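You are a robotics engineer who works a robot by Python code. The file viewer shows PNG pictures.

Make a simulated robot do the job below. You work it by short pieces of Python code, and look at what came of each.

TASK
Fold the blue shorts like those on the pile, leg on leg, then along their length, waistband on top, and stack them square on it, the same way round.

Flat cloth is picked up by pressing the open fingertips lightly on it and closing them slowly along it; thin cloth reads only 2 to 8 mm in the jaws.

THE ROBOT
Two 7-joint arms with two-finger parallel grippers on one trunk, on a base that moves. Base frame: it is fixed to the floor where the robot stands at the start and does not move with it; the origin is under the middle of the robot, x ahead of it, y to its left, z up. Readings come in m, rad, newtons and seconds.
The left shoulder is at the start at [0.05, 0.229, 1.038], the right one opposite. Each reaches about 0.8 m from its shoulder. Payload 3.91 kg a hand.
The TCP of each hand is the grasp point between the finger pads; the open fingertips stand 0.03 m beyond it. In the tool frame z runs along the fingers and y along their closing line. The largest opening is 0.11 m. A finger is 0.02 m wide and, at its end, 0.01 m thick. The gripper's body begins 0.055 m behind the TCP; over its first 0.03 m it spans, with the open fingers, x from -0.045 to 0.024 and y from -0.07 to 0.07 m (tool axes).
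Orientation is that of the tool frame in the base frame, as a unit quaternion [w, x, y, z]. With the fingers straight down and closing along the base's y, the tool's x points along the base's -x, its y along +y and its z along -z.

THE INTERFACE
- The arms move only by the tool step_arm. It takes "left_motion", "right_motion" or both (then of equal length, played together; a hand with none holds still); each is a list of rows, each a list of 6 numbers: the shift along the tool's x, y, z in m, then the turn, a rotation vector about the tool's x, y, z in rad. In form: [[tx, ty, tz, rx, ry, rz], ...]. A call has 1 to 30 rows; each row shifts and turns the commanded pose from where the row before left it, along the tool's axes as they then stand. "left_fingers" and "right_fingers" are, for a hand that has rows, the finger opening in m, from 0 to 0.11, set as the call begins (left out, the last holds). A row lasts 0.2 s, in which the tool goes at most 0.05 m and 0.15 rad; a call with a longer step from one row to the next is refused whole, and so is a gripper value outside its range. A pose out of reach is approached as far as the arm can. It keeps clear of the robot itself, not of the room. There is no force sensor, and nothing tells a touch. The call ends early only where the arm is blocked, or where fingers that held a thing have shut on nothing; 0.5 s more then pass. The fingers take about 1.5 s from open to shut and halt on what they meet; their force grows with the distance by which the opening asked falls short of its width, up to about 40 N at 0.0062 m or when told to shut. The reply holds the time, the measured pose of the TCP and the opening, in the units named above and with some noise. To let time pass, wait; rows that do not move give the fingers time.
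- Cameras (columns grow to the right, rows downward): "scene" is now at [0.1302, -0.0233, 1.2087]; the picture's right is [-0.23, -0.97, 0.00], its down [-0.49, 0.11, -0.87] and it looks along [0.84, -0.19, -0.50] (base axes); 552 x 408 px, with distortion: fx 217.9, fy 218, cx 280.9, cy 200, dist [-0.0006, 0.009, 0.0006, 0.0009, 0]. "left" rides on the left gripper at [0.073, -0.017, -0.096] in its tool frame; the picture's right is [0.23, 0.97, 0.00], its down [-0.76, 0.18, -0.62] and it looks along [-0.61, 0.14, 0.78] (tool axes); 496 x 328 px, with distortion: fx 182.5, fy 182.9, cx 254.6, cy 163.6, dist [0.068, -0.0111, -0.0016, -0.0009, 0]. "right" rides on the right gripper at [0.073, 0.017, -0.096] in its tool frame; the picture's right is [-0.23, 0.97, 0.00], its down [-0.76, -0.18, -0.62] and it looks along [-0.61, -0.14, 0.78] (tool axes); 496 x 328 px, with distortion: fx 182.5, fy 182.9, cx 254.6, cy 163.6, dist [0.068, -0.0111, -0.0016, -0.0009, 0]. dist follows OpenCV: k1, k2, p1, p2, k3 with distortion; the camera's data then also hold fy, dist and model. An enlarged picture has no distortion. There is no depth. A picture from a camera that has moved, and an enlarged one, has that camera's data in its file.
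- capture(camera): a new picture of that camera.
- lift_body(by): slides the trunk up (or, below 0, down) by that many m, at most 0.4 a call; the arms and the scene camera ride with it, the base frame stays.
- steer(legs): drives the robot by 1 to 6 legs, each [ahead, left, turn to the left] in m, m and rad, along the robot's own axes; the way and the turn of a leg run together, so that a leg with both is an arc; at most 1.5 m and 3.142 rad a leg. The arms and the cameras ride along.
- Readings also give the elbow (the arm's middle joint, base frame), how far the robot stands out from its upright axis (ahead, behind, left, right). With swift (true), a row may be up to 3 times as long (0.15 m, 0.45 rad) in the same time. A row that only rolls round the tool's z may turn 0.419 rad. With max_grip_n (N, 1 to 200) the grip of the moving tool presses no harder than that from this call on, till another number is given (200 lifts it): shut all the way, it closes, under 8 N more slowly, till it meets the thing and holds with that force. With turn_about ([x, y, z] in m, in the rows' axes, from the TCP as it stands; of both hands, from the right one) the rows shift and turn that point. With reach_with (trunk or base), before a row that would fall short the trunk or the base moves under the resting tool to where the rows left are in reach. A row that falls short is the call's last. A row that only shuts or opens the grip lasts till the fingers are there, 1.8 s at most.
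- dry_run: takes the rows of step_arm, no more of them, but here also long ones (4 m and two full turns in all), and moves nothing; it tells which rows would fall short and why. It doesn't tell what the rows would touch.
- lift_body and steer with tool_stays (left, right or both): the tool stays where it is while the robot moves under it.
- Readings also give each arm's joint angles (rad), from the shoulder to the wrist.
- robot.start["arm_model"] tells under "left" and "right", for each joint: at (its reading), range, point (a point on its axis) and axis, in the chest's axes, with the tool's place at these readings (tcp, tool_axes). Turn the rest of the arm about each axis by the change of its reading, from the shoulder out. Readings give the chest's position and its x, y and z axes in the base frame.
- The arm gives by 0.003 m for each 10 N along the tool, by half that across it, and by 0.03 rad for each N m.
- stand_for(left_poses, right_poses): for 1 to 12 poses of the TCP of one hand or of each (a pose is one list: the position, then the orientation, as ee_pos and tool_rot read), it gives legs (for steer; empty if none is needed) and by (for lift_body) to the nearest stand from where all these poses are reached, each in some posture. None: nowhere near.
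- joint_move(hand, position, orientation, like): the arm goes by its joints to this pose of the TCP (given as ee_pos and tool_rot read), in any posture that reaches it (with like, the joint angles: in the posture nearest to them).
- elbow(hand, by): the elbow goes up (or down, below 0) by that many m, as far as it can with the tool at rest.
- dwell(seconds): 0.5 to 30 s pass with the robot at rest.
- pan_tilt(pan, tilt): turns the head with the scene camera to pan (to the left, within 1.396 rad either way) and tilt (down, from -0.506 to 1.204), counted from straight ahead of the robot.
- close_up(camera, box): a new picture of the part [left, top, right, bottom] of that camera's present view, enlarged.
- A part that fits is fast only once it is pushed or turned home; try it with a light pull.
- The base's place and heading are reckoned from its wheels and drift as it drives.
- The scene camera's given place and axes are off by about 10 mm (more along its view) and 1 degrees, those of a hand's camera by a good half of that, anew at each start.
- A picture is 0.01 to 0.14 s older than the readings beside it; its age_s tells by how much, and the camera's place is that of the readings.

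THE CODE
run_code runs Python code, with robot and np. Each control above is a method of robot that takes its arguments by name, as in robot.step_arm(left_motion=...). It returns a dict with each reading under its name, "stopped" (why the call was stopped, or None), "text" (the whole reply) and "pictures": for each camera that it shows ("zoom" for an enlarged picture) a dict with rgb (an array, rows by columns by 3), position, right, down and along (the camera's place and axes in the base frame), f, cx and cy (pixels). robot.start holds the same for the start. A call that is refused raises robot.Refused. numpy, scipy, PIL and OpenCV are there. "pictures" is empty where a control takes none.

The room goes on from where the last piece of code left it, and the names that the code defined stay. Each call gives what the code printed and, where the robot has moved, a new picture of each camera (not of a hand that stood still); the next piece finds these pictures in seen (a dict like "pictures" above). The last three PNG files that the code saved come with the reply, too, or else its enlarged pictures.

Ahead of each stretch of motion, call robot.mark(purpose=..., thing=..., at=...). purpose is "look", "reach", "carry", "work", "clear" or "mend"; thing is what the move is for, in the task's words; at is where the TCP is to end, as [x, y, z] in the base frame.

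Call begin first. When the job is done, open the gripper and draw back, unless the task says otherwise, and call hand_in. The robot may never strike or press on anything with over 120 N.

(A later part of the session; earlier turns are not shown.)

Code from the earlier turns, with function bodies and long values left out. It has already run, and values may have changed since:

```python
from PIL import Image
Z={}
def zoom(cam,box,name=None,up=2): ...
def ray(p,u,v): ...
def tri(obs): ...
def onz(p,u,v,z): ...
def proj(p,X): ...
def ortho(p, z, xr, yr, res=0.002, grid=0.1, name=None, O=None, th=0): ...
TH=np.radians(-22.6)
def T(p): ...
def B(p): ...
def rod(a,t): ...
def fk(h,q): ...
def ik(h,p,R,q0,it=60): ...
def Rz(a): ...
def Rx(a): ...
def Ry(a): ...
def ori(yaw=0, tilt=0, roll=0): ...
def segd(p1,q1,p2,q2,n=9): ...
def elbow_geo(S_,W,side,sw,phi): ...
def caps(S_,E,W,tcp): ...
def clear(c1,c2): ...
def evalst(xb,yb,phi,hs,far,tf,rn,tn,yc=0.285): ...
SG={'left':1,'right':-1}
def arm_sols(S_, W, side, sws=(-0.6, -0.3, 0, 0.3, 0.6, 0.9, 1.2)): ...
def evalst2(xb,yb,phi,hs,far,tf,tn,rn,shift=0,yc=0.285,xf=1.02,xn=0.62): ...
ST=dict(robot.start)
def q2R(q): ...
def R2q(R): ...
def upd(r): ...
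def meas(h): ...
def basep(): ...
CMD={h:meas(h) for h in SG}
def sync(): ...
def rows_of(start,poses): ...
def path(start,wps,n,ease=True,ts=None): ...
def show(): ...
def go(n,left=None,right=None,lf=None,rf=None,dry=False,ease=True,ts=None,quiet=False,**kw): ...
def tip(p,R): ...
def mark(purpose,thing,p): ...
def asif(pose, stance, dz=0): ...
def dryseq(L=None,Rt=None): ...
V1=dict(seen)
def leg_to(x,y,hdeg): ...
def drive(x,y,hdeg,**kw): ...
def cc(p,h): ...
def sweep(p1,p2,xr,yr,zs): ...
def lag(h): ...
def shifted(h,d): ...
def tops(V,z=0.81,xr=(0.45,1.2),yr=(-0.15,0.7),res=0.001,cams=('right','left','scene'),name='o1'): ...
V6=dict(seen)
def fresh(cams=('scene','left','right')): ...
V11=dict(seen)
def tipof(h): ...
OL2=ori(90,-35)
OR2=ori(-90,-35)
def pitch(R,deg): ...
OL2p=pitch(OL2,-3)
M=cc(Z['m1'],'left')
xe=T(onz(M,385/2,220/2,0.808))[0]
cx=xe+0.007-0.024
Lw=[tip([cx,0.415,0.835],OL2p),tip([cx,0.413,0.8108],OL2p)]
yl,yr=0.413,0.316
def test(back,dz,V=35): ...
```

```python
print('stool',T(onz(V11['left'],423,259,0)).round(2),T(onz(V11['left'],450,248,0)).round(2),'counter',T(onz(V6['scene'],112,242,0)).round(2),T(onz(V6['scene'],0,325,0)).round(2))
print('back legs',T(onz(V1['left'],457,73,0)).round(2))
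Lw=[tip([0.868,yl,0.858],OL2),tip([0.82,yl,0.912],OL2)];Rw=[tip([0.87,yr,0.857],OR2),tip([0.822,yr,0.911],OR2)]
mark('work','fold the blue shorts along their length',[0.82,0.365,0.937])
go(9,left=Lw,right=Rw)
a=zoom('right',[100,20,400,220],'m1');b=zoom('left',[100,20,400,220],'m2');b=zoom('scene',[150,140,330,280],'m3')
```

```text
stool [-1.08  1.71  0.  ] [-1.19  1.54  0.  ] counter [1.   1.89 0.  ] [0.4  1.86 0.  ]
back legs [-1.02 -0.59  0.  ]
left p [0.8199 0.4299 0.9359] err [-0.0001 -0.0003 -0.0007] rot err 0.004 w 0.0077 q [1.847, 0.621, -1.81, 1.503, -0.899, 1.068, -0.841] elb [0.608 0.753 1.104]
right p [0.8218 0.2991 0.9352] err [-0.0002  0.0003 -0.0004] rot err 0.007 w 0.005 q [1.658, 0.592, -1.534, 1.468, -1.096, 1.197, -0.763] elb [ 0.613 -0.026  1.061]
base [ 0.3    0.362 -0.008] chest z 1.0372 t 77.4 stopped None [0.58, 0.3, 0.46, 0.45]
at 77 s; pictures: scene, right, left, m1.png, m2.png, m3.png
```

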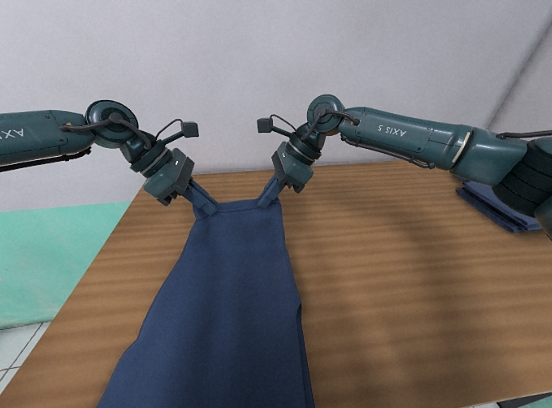

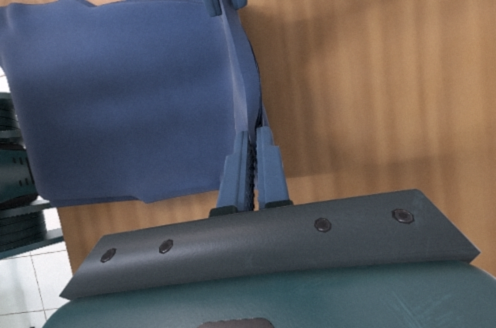

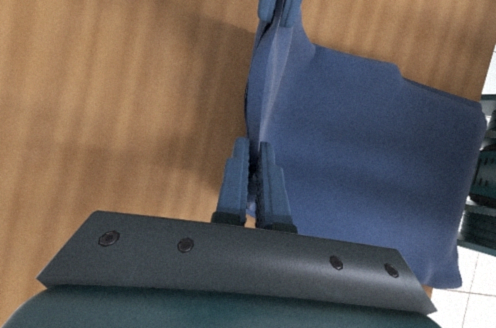

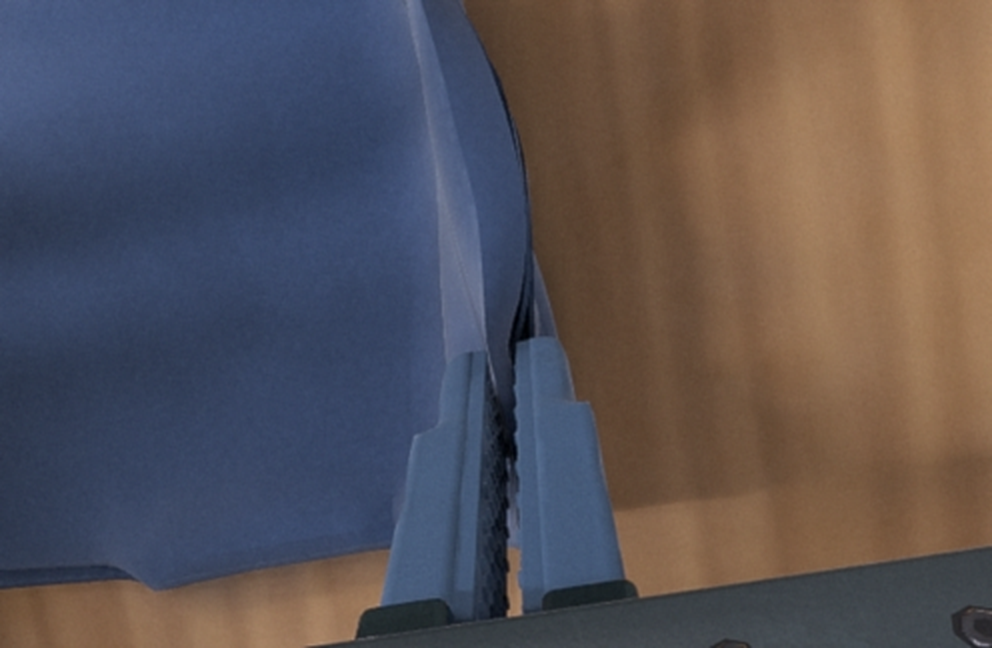

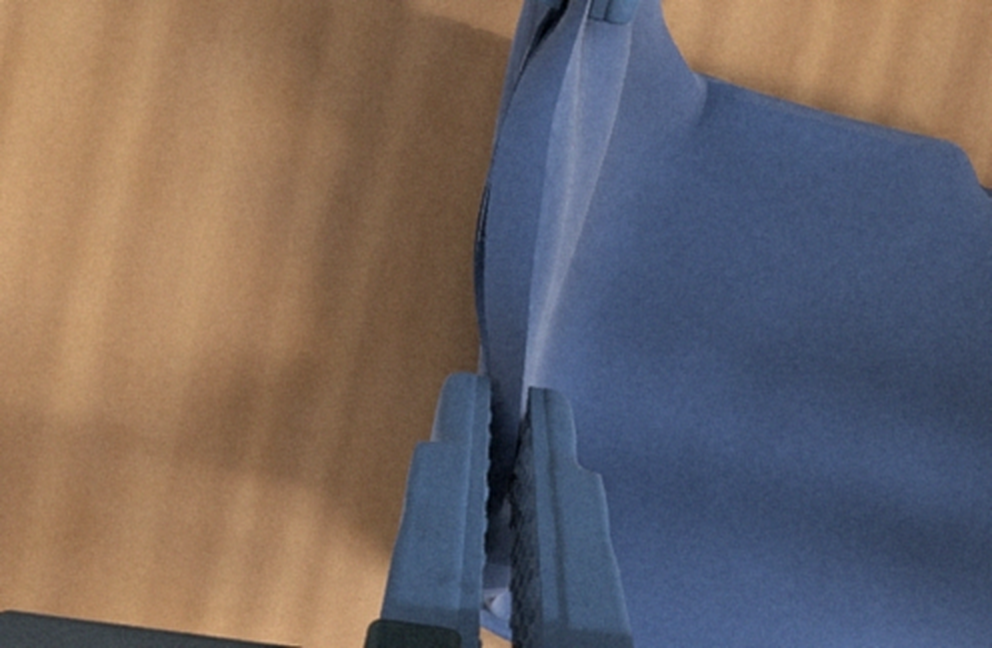

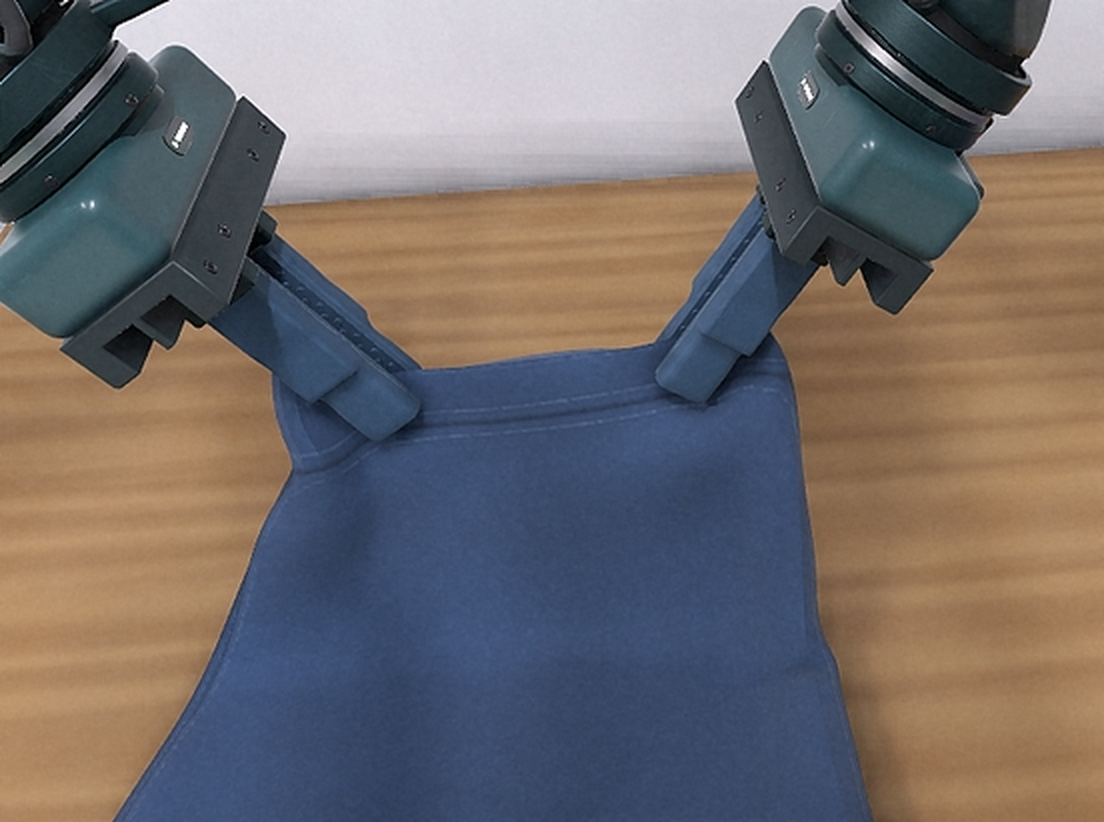

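```python
b=basep()
mark('work','fold the blue shorts along their length',[0.57,0.365,0.937])
r=drive(b[0]-0.25,b[1],np.degrees(b[2]))
b=zoom('scene',[110,170,350,380],'m3')
V15=fresh();tops(V15,z=0.815,xr=(0.35,0.85),yr=(0.15,0.7))
```

```text
left p [0.5721 0.4313 0.936 ] err [0. 0. 0.] rot err 0.000 w 0.0077 q [1.847, 0.621, -1.81, 1.501, -0.897, 1.068, -0.843] elb [0.36  0.754 1.104]
right p [0.5737 0.3002 0.9356] err [0. 0. 0.] rot err 0.000 w 0.005 q [1.658, 0.592, -1.534, 1.468, -1.096, 1.197, -0.763] elb [ 0.367 -0.025  1.061]
base [ 0.05   0.363 -0.007] chest z 1.0371 t 79.5 stopped None [0.58, 0.3, 0.46, 0.45]
at 79 s; pictures: scene, right, left, m3.png, o1.png
```

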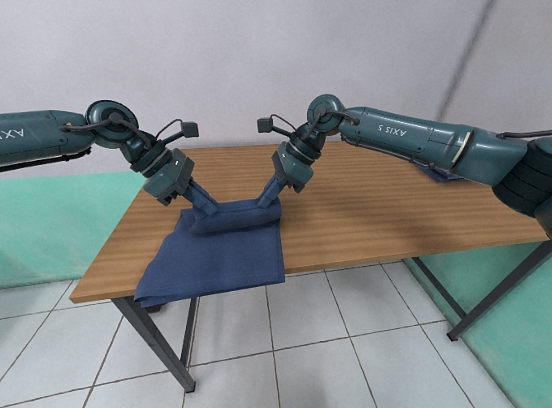

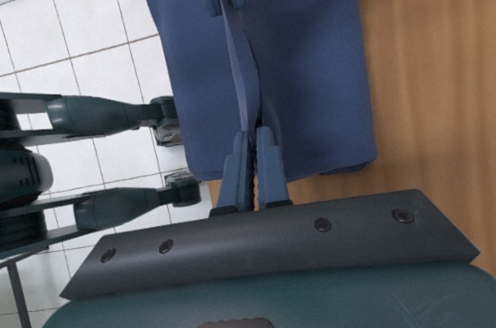

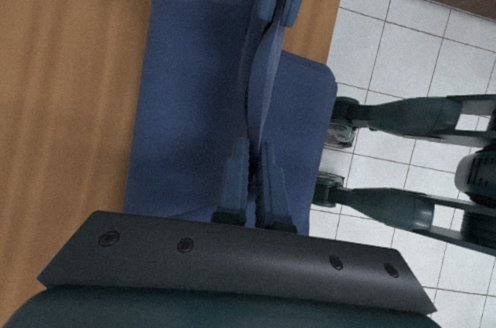

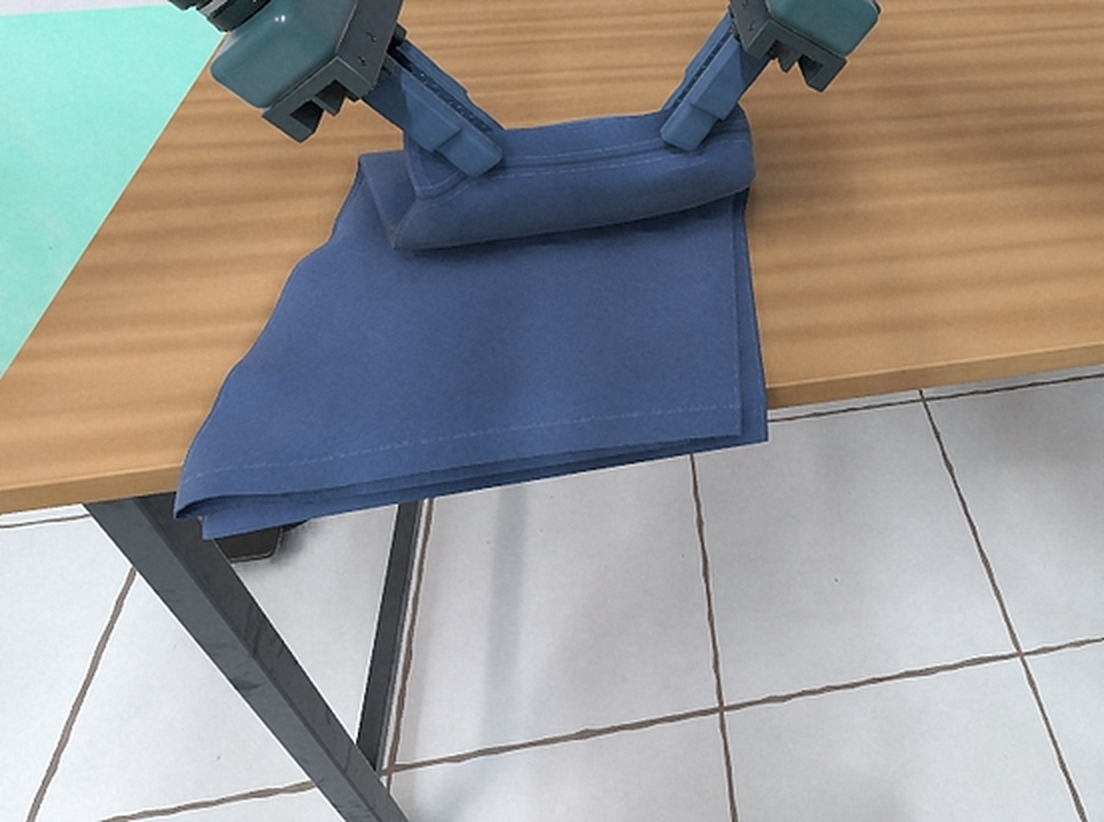

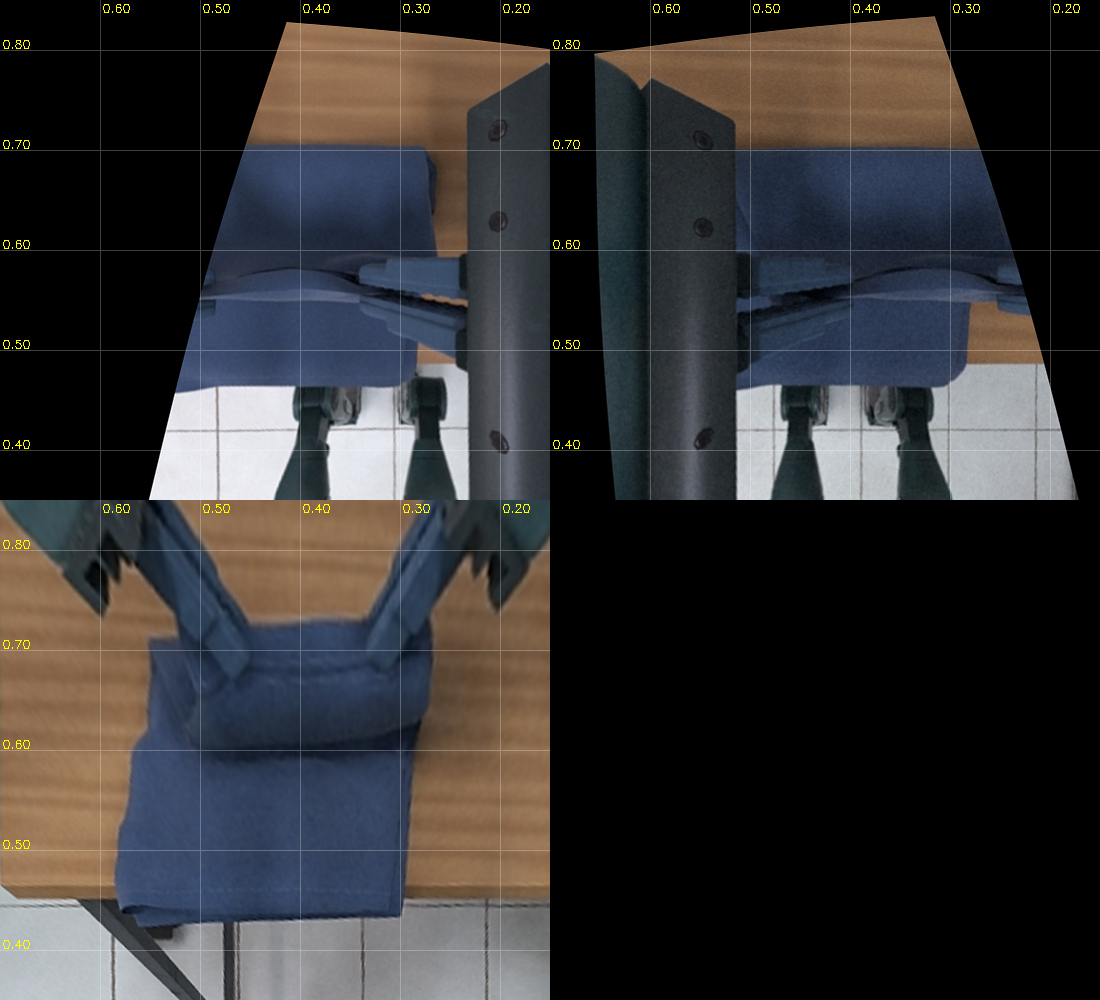

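```python
W=((0.532,0.887,38),(0.498,0.860,66),(0.476,0.838,85))
Lw=[tip([x,yl,z],pitch(OL2,p)) for x,z,p in W];Rw=[tip([x+0.002,yr,z],pitch(OR2,p)) for x,z,p in W]
r=go(15,left=Lw,right=Rw,dry=True)
if 'every row' in r['text']:
    mark('work','fold the blue shorts along their length',[0.452,0.365,0.84])
    go(15,left=Lw,right=Rw)
    b=zoom('scene',[100,180,340,360],'m3')
    V16=fresh();tops(V16,z=0.825,xr=(0.35,0.85),yr=(0.15,0.7),cams=('scene',))
```

```text
left max step 0.014 0.124
right max step 0.014 0.123
every row is in reach
left p [0.4509 0.4308 0.8402] err [-0.0006  0.0005  0.0001] rot err 0.004 w 0.0068 q [-0.209, 0.363, -0.401, 2.358, -2.859, 0.501, -1.532] elb [0.061 0.694 0.747]
right p [0.4534 0.2987 0.8399] err [-0.0001 -0.0001 -0.0002] rot err 0.005 w 0.0049 q [-0.182, 0.344, -0.428, 2.339, -2.861, 0.513, -1.541] elb [0.064 0.036 0.744]
base [ 0.048  0.363 -0.006] chest z 1.0368 t 83.7 stopped None [0.43, 0.3, 0.4, 0.39]
at 84 s; pictures: scene, right, left, m3.png, o1.png
```

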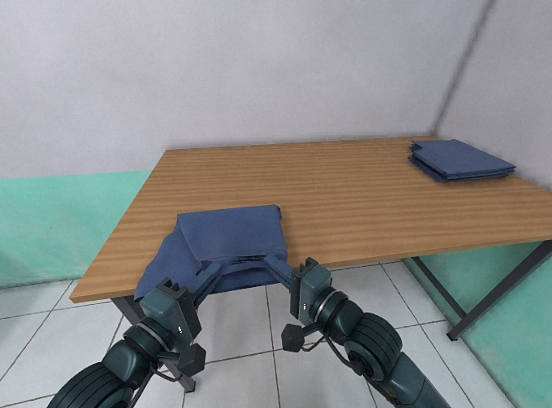

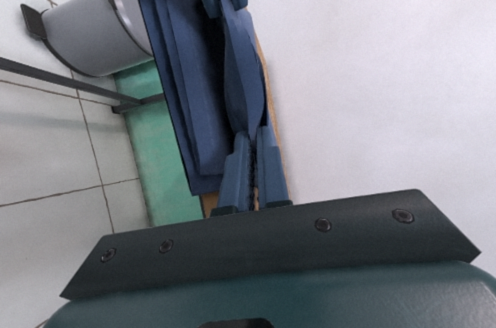

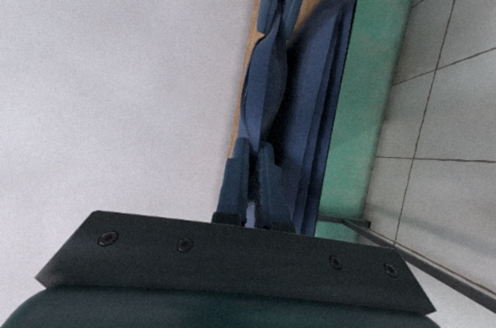

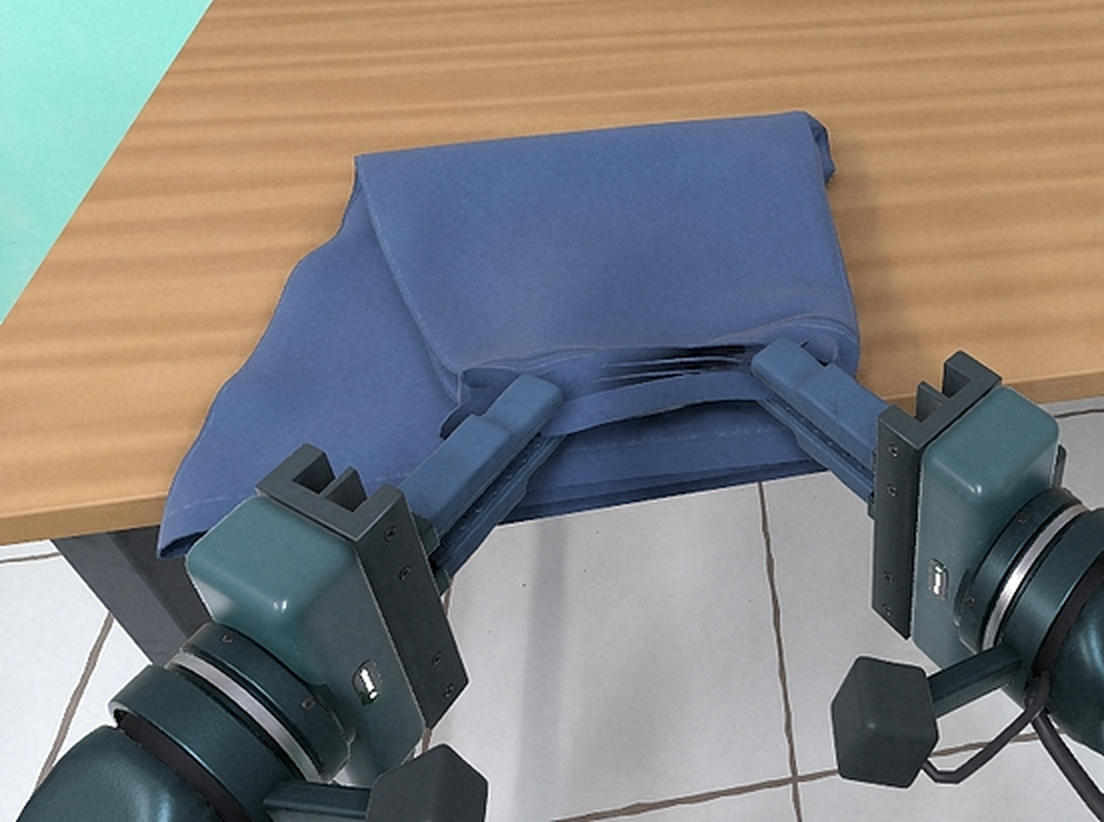

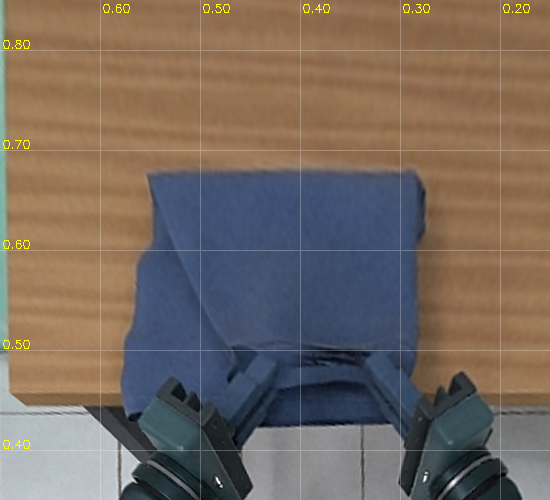

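```python
a=zoom('scene',[185,235,305,305],'m1');b=zoom('right',[150,0,330,210],'m2');c=zoom('scene',[400,120,530,200],'s_pile3')
```

```text
at 84 s; pictures: m1.png, m2.png, s_pile3.png
```

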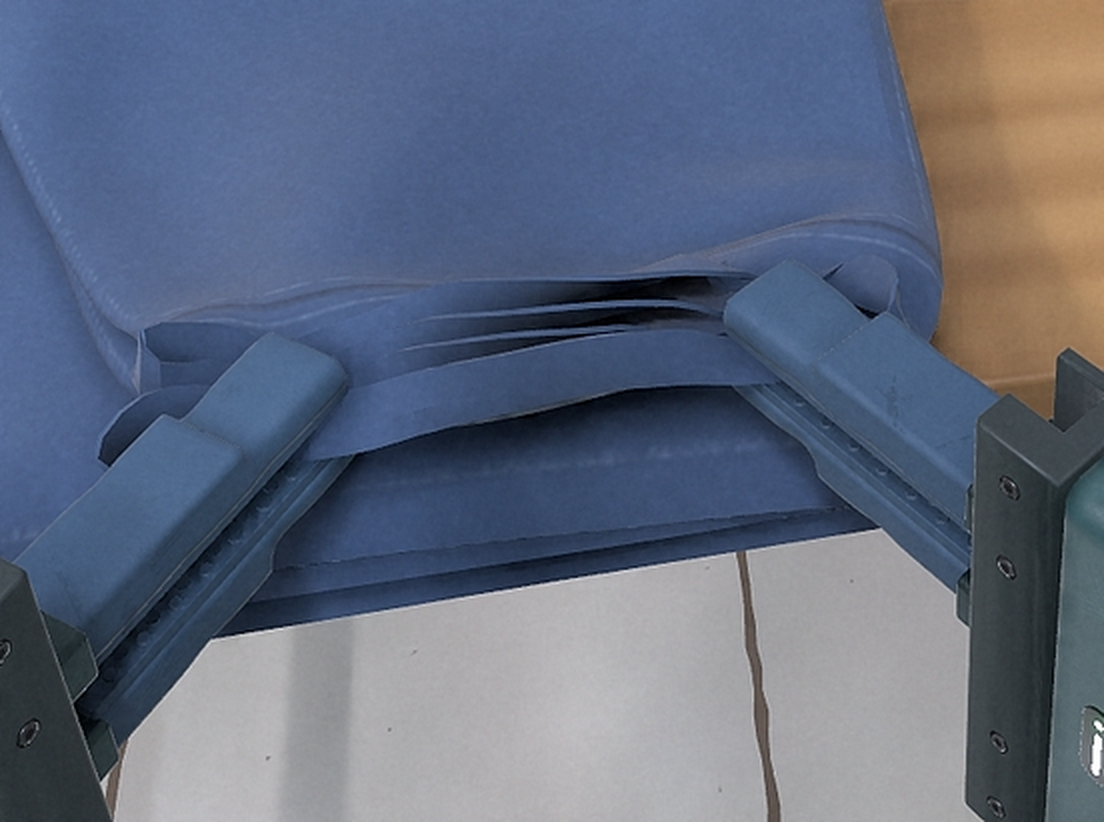

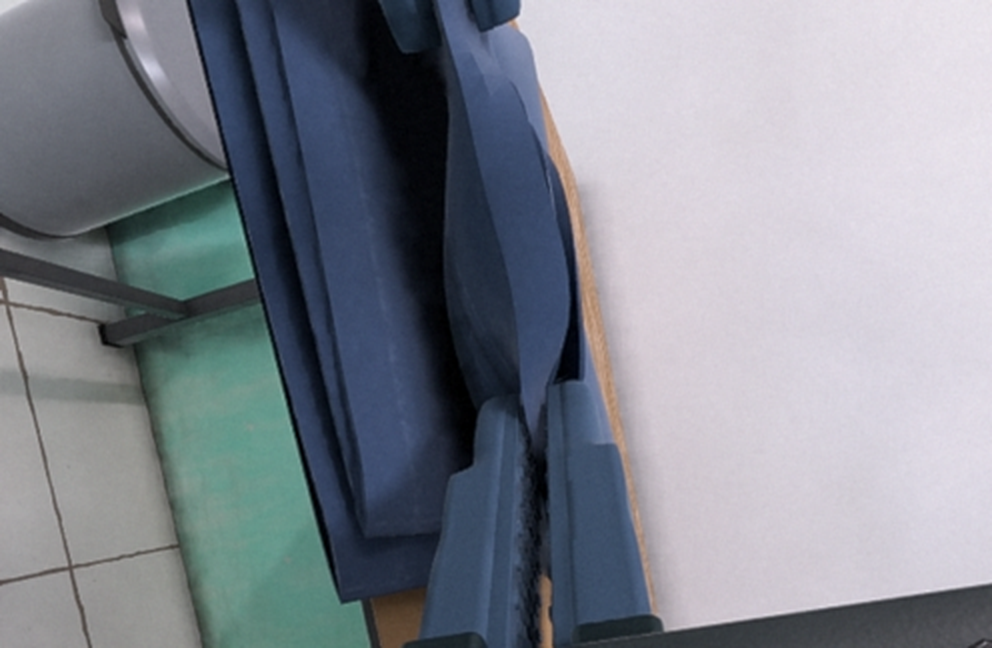

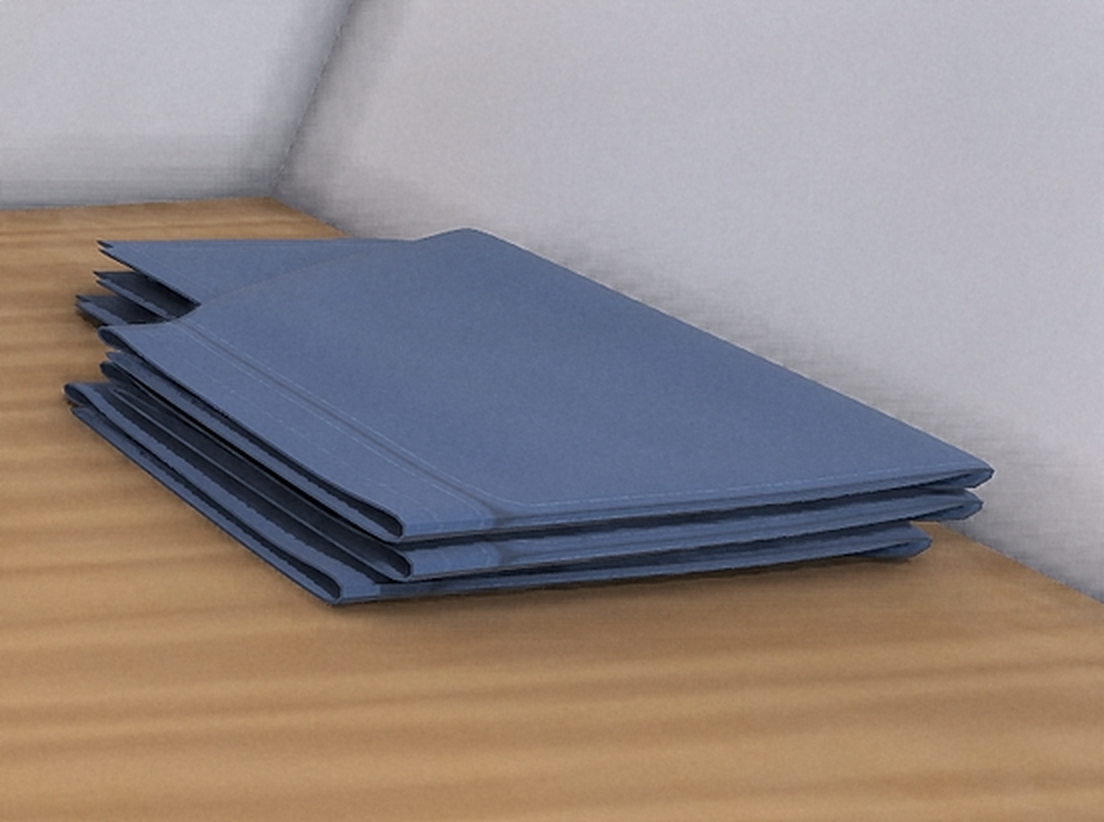

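```python
P2,P3,P1=Z['s_pile2'],Z['s_pile3'],Z['s_pile']
pts={'waist near':((402,522),(260,465),(120,240)),'waist far':((100,330),(110,217),(50,133)),'hem far':((98,241),(209,145),(87,101)),'fold far':((470,229),(728,192),(299,114)),'fold near':((993,470),None,(499,267)),'bottom waist near':((338,602),(195,540),(97,273)),'table corner':((272,197),(582,135),(236,90))}
for n,(a,b,c) in pts.items():
    ob=[(P3,a[0]/2,a[1]/2),(P1,*c)]+([(P2,b[0]/2,b[1]/2)] if b else [])
    x,e=tri(ob);zz=0.805 if ('table' in n or 'bottom' in n) else (0.842 if 'hem' in n else 0.85)
    print(n,T(x).round(3),e,[T(onz(p,u,v,zz))[:2].round(3).tolist() for p,u,v in ob])
Image.fromarray(np.hstack([ortho(p,0.85,(0.65,1.2),(-0.7,-0.2),0.001,th=TH) for p in(P2,P3)])).save('o1.png')
```

```text
waist near [ 0.723 -0.289  0.852] [0.0006, 0.0004, 0.0002] [[0.728, -0.295], [0.727, -0.291], [0.727, -0.292]]
waist far [ 0.905 -0.291  0.855] [0.0006, 0.0007, 0.0] [[0.914, -0.299], [0.917, -0.296], [0.916, -0.295]]
hem far [ 1.    -0.356  0.854] [0.0033, 0.0017, 0.0017] [[1.037, -0.387], [1.024, -0.366], [1.025, -0.368]]
fold far [ 0.974 -0.538  0.862] [0.0003, 0.0007, 0.0006] [[1.003, -0.57], [1.006, -0.56], [1.006, -0.558]]
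fold near [ 0.716 -0.536  0.86 ] [0.001, 0.001] [[0.73, -0.561], [0.735, -0.554]]
bottom waist near [ 0.731 -0.286  0.815] [0.0004, 0.0002, 0.0002] [[0.744, -0.302], [0.746, -0.294], [0.746, -0.295]]
table corner [ 1.13  -0.568  0.824] [0.0, 0.0012, 0.0012] [[1.177, -0.614], [1.18, -0.597], [1.178, -0.599]]
at 84 s; pictures: o1.png
```

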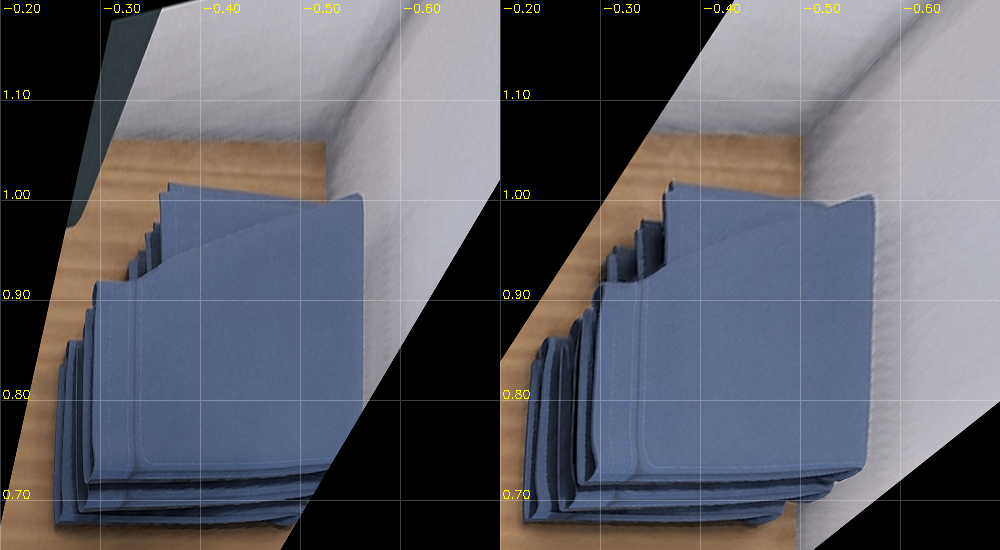

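```python
mark('work','fold the blue shorts along their length, as on the pile',[0.375,0.365,0.905])
go(5,left=[tip([0.484,yl,0.897],pitch(OL2,70))],right=[tip([0.486,yr,0.897],pitch(OR2,70))],quiet=True)
b=basep();r=drive(b[0]-0.085,b[1],np.degrees(b[2]))
b=zoom('scene',[110,180,340,350],'m3')
V17=fresh();tops(V17,z=0.825,xr=(0.35,0.85),yr=(0.15,0.7),cams=('scene',))
```

```text
left p [0.3757 0.4307 0.9054] err [0. 0. 0.] rot err 0.000 w 0.0068 q [0.054, 0.15, -0.3, 2.501, -2.751, 1.206, -1.445] elb [0.056 0.632 0.731]
right p [0.3779 0.2995 0.9053] err [0. 0. 0.] rot err 0.000 w 0.0049 q [0.072, 0.127, -0.319, 2.477, -2.751, 1.21, -1.461] elb [0.057 0.101 0.731]
base [-0.032  0.358 -0.01 ] chest z 1.037 t 86.4 stopped None [0.44, 0.3, 0.33, 0.32]
at 86 s; pictures: scene, right, left, m3.png, o1.png
```

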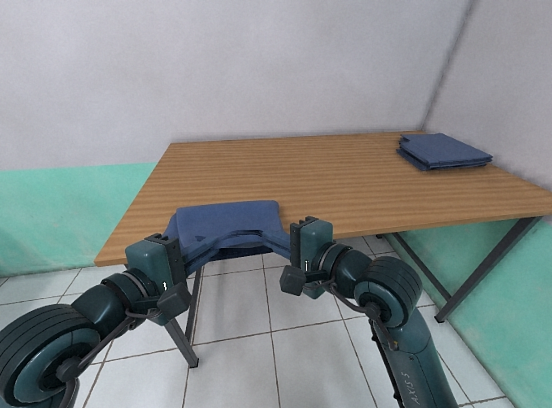

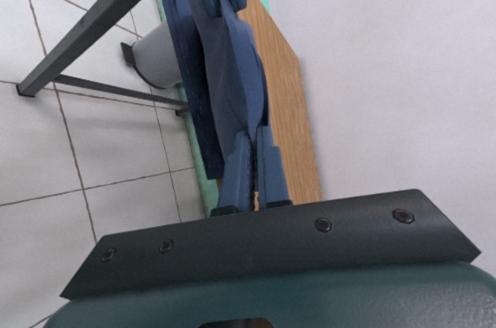

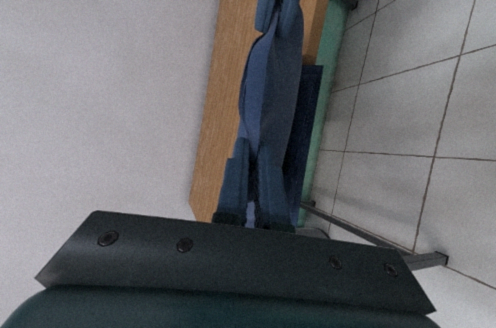

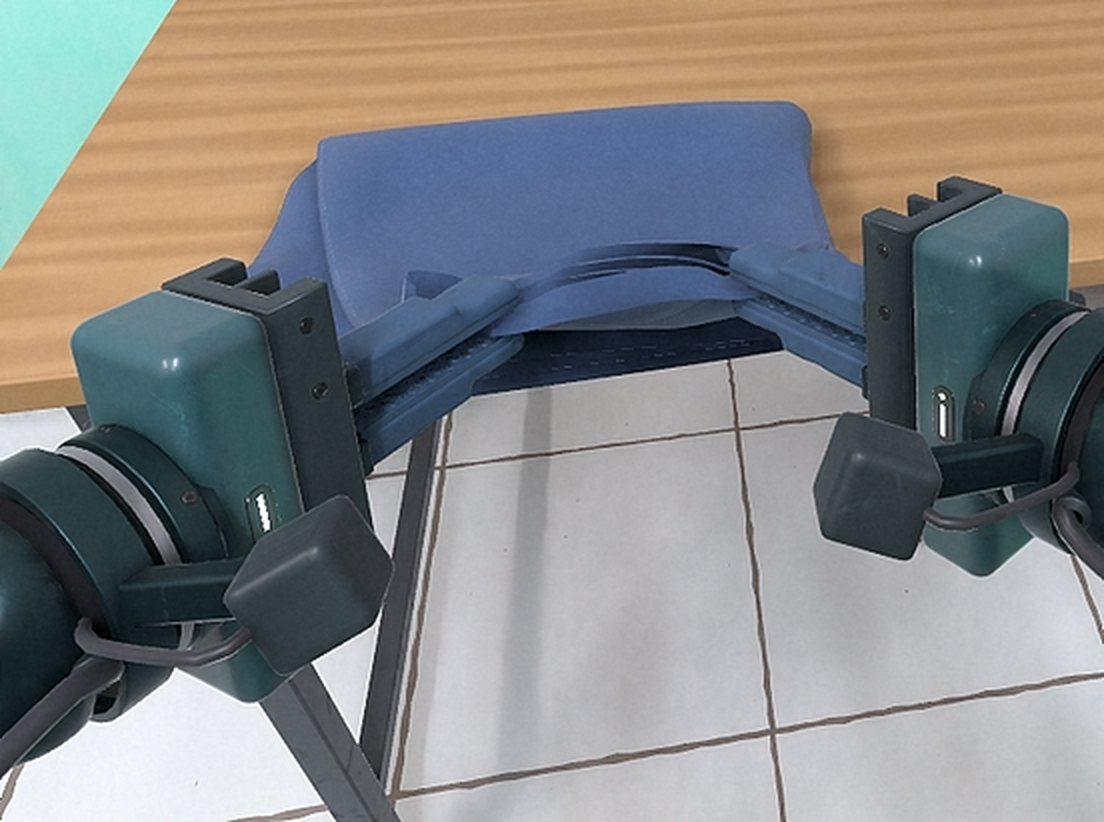

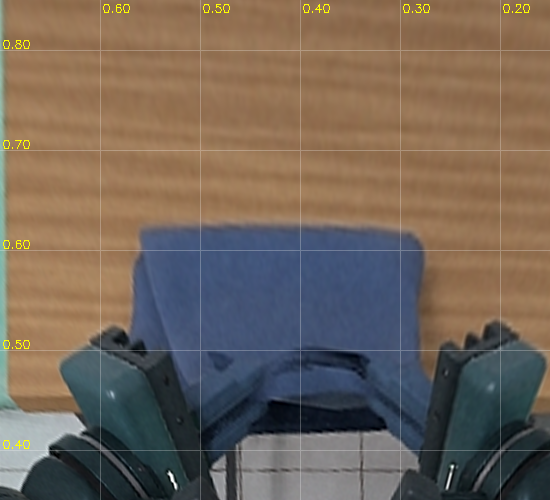

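```python
a=zoom('left',[200,0,360,230],'m1');b=zoom('right',[140,0,300,230],'m2')
x,e=tri([(cc(V16['right'],'right'),190.5,195),(cc(V17['left'],'left'),323,66)]);print(T(x),e)
print(proj(cc(V16['right'],'right'),[B([0.484,y,z]) for y in(0.28,) for z in(0.805,0.78)]),proj(cc(V17['left'],'left'),[B([0.484,y,z]) for y in(0.25,) for z in(0.805,0.78)]))
```

```text
[0.46770553 0.2820994  0.7803    ] [0.0004, 0.0004]
[[226.98975242 188.60652913]
 [201.31945679 192.63336289]] [[306.36322348  38.45290829]
 [319.43091599  46.54795832]]
at 86 s; pictures: m1.png, m2.png
```

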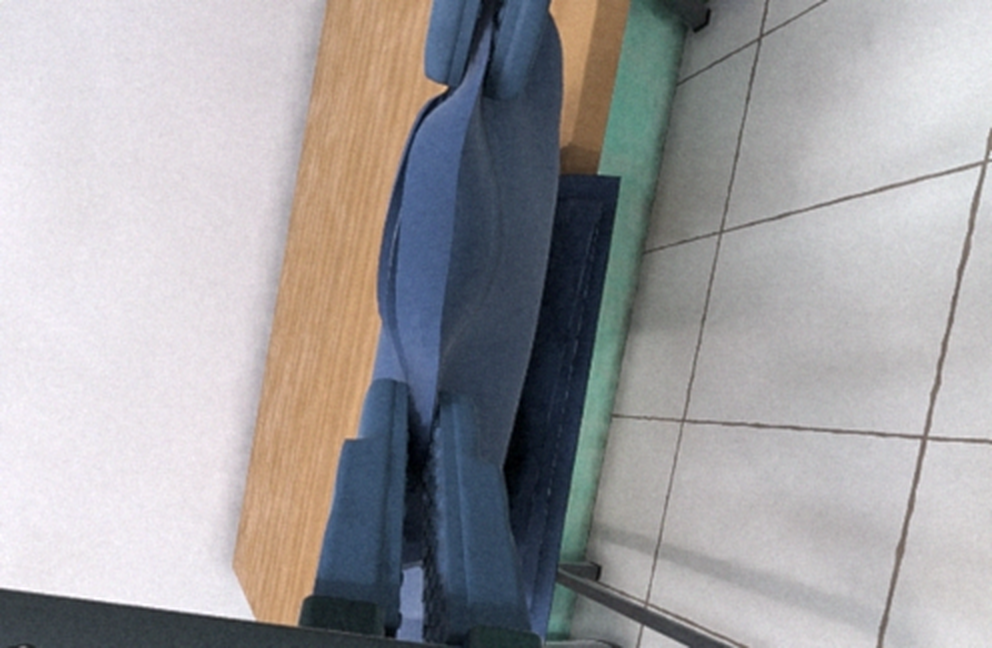

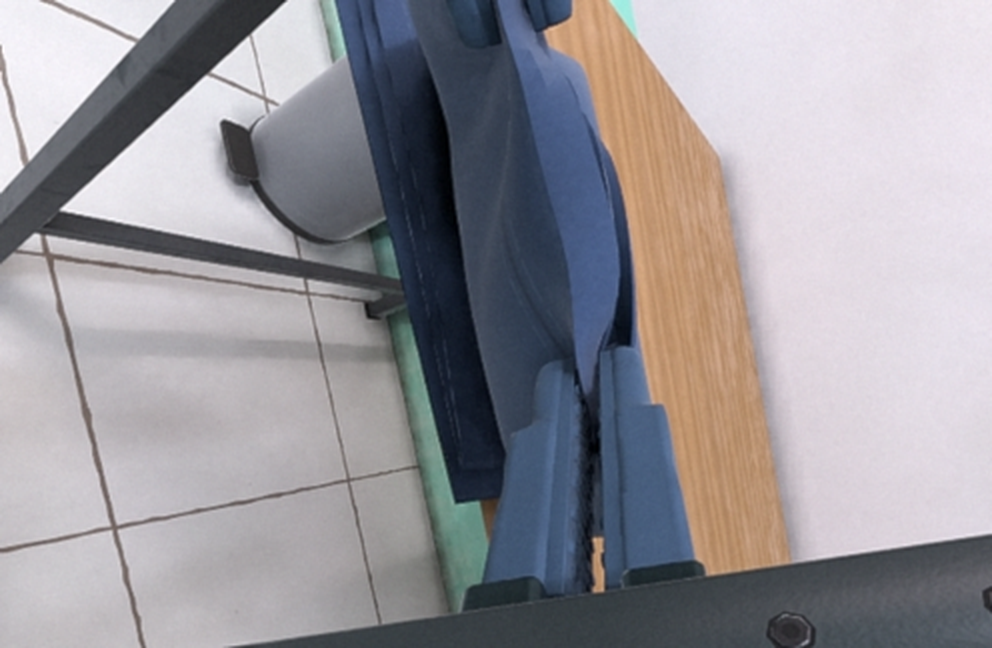

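```python
ML,MR=cc(Z['m1'],'left'),cc(Z['m2'],'right')
x,e=tri([(ML,619/2,177/2),(MR,455/2,502/2)]);print('low hem corner',T(x).round(4),e)
x,e=tri([(ML,603/2,203/2),(MR,461/2,468/2)]);print('top hem corner',T(x).round(4),e)
def xz(p,u,v):
    o,d=ray(p,u,v);o,d=T(o),T(d);return o[[0,2]],d[[0,2]]/np.linalg.norm(d[[0,2]])
def tri2(obs):
    A=np.zeros((2,2));b=np.zeros(2)
    for p,u,v in obs:
        o,d=xz(p,u,v);M=np.eye(2)-np.outer(d,d);A+=M;b+=M@o
    return np.linalg.solve(A,b).round(4)
R15,L15,R16=cc(V15['right'],'right'),cc(V15['left'],'left'),cc(V16['right'],'right')
print('top edge',tri2([(ML,578/2,70/2),(L15,334,25)]),'bottom edge',tri2([(ML,612/2,95/2),(L15,334,25)]),tri2([(R16,202,208),(R15,210,195)]))
print('hem line mid',tri2([(ML,585/2,380/2),(L15,322,150)]),tri2([(MR,400/2,280/2),(R15,175,100)]))
for n,p,uv in(('L15',L15,(334,25)),('R15',R15,(210,195))):print(n,[T(onz(p,*uv,z)).round(4).tolist() for z in(0.805,)])
```

```text
low hem corner [0.4633 0.2842 0.7842] [0.0006, 0.0006]
top hem corner [0.4619 0.2996 0.7925] [0.0001, 0.0001]
top edge [0.4827 0.8055] bottom edge [0.4755 0.7884] [0.4738 0.7838]
hem line mid [0.4528 0.7904] [0.4519 0.7882]
L15 [[0.4825, 0.2284, 0.805]]
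R15 [[0.4829, 0.2613, 0.805]]
at 86 s; pictures: none, as the robot has not moved
```

```python
OR3=pitch(ori(-90,-10),90);OL3=pitch(ori(90,-45),90)
A_L=[tip([0.409,0.413,0.836],pitch(OL2,86))];A_R=[tip([0.411,0.316,0.836],pitch(OR2,86))]
B_R=[tip([0.415,0.322,0.826],pitch(ori(-90,-27),88)),tip([0.432,0.335,0.82],pitch(ori(-90,-13),90)),tip([0.472,0.34,0.82],OR3)]
dryseq(A_L*4,A_R+B_R)
mark('work','fold the blue shorts along their length',[0.385,0.365,0.838])
go(5,left=A_L,right=A_R)
a=zoom('scene',[120,185,330,320],'m3')
```

```text
right hand would fall short: row 2, 3, 4 (row 2: the arm would meet the robot's body; short by 0.004 m and 0.035 rad; another posture of the arm reaches the last pose; with reach_with the robot looks for a place from which the rows are in reach)
left p [0.3842 0.4302 0.8374] err [-0.0003 -0.     -0.0003] rot err 0.004 w 0.0068 q [-0.206, 0.227, -0.321, 2.297, -2.646, 0.536, -1.829] elb [-0.024  0.656  0.736]
right p [0.3859 0.2982 0.8372] err [-0.0006 -0.0006 -0.0005] rot err 0.004 w 0.0049 q [-0.187, 0.216, -0.339, 2.276, -2.632, 0.532, -1.852] elb [-0.023  0.074  0.735]
base [-0.033  0.358 -0.01 ] chest z 1.0371 t 88.2 stopped None [0.45, 0.3, 0.35, 0.35]
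at 88 s; pictures: scene, right, left, m3.png
```

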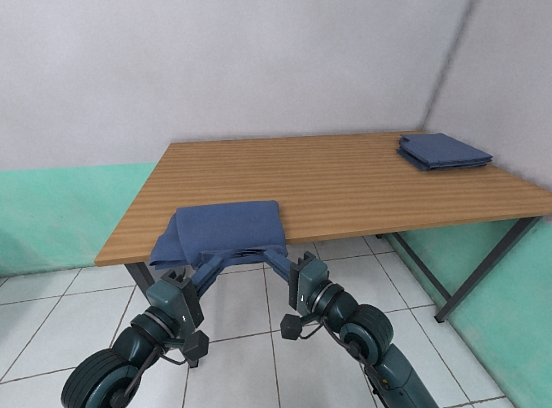

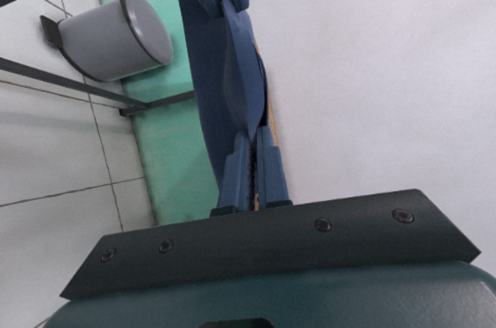

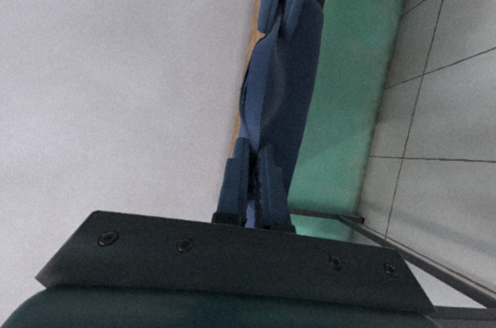

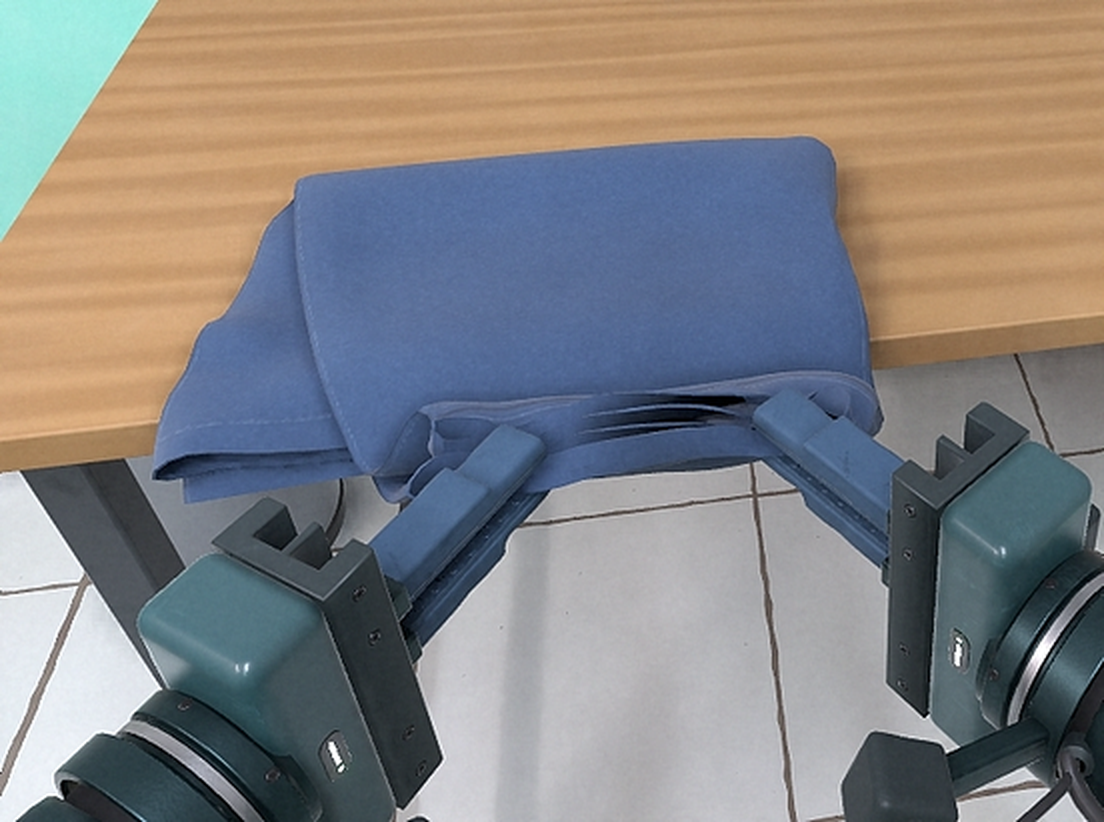

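```python
V18=fresh()
a=zoom('left',[200,0,360,230],'m1');b=zoom('right',[140,0,300,230],'m2')
for V in(30,25,20,15,10):
  for p in(90,80):
    print(V,p,end=' ')
    dryseq(None,[tip([0.415,0.322,0.826],pitch(ori(-90,-33),86)),tip([0.44,0.335,0.82],pitch(ori(-90,-V-3),p)),tip([0.472,0.34,0.815],pitch(ori(-90,-V),p)),tip([0.458,0.34,0.81],pitch(ori(-90,-V),p))])
```

```text
30 90 every row is in reach
30 80 every row is in reach
25 90 right hand would fall short: row 2, 3 (row 2: the arm would meet the robot's body; short by 0.009 m and 0.035 rad; another posture of the arm reaches the last pose; with reach_with the robot looks for a place from which the rows are in reach)
25 80 right hand would fall short: row 2, 3, 4 (row 2: the arm would meet the robot's body; short by 0.018 m and 0.087 rad; another posture of the arm reaches the last pose; with reach_with the robot looks for a place from which the rows are in reach)
20 90 right hand would fall short: row 2, 3, 4 (row 2: the arm would meet the robot's body; short by 0.021 m and 0.122 rad; another posture of the arm reaches the last pose; with reach_with the robot looks for a place from which the rows are in reach)
20 80 right hand would fall short: row 2, 3, 4 (row 2: the arm would meet the robot's body; short by 0.022 m and 0.157 rad; another posture of the arm reaches the last pose; with reach_with the robot looks for a place from which the rows are in reach)
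15 90 right hand would fall short: row 2, 3, 4 (row 2: the arm would meet the robot's body; short by 0.023 m and 0.209 rad; another posture of the arm reaches the last pose; with reach_with the robot looks for a place from which the rows are in reach)
15 80 right hand would fall short: row 2, 3, 4 (row 2: the arm would meet the robot's body; short by 0.024 m and 0.227 rad; another posture of the arm reaches the last pose; with reach_with the robot looks for a place from which the rows are in reach)
10 90 right hand would fall short: row 2, 3, 4 (row 2: the arm would meet the robot's body; short by 0.027 m and 0.297 rad; another posture of the arm reaches the last pose; with reach_with the robot looks for a place from which the rows are in reach)
10 80 right hand would fall short: row 2, 3, 4 (row 2: the arm would meet the robot's body; short by 0.026 m and 0.297 rad; another posture of the arm reaches the last pose; with reach_with the robot looks for a place from which the rows are in reach)
at 88 s; pictures: scene, m1.png, m2.png
```

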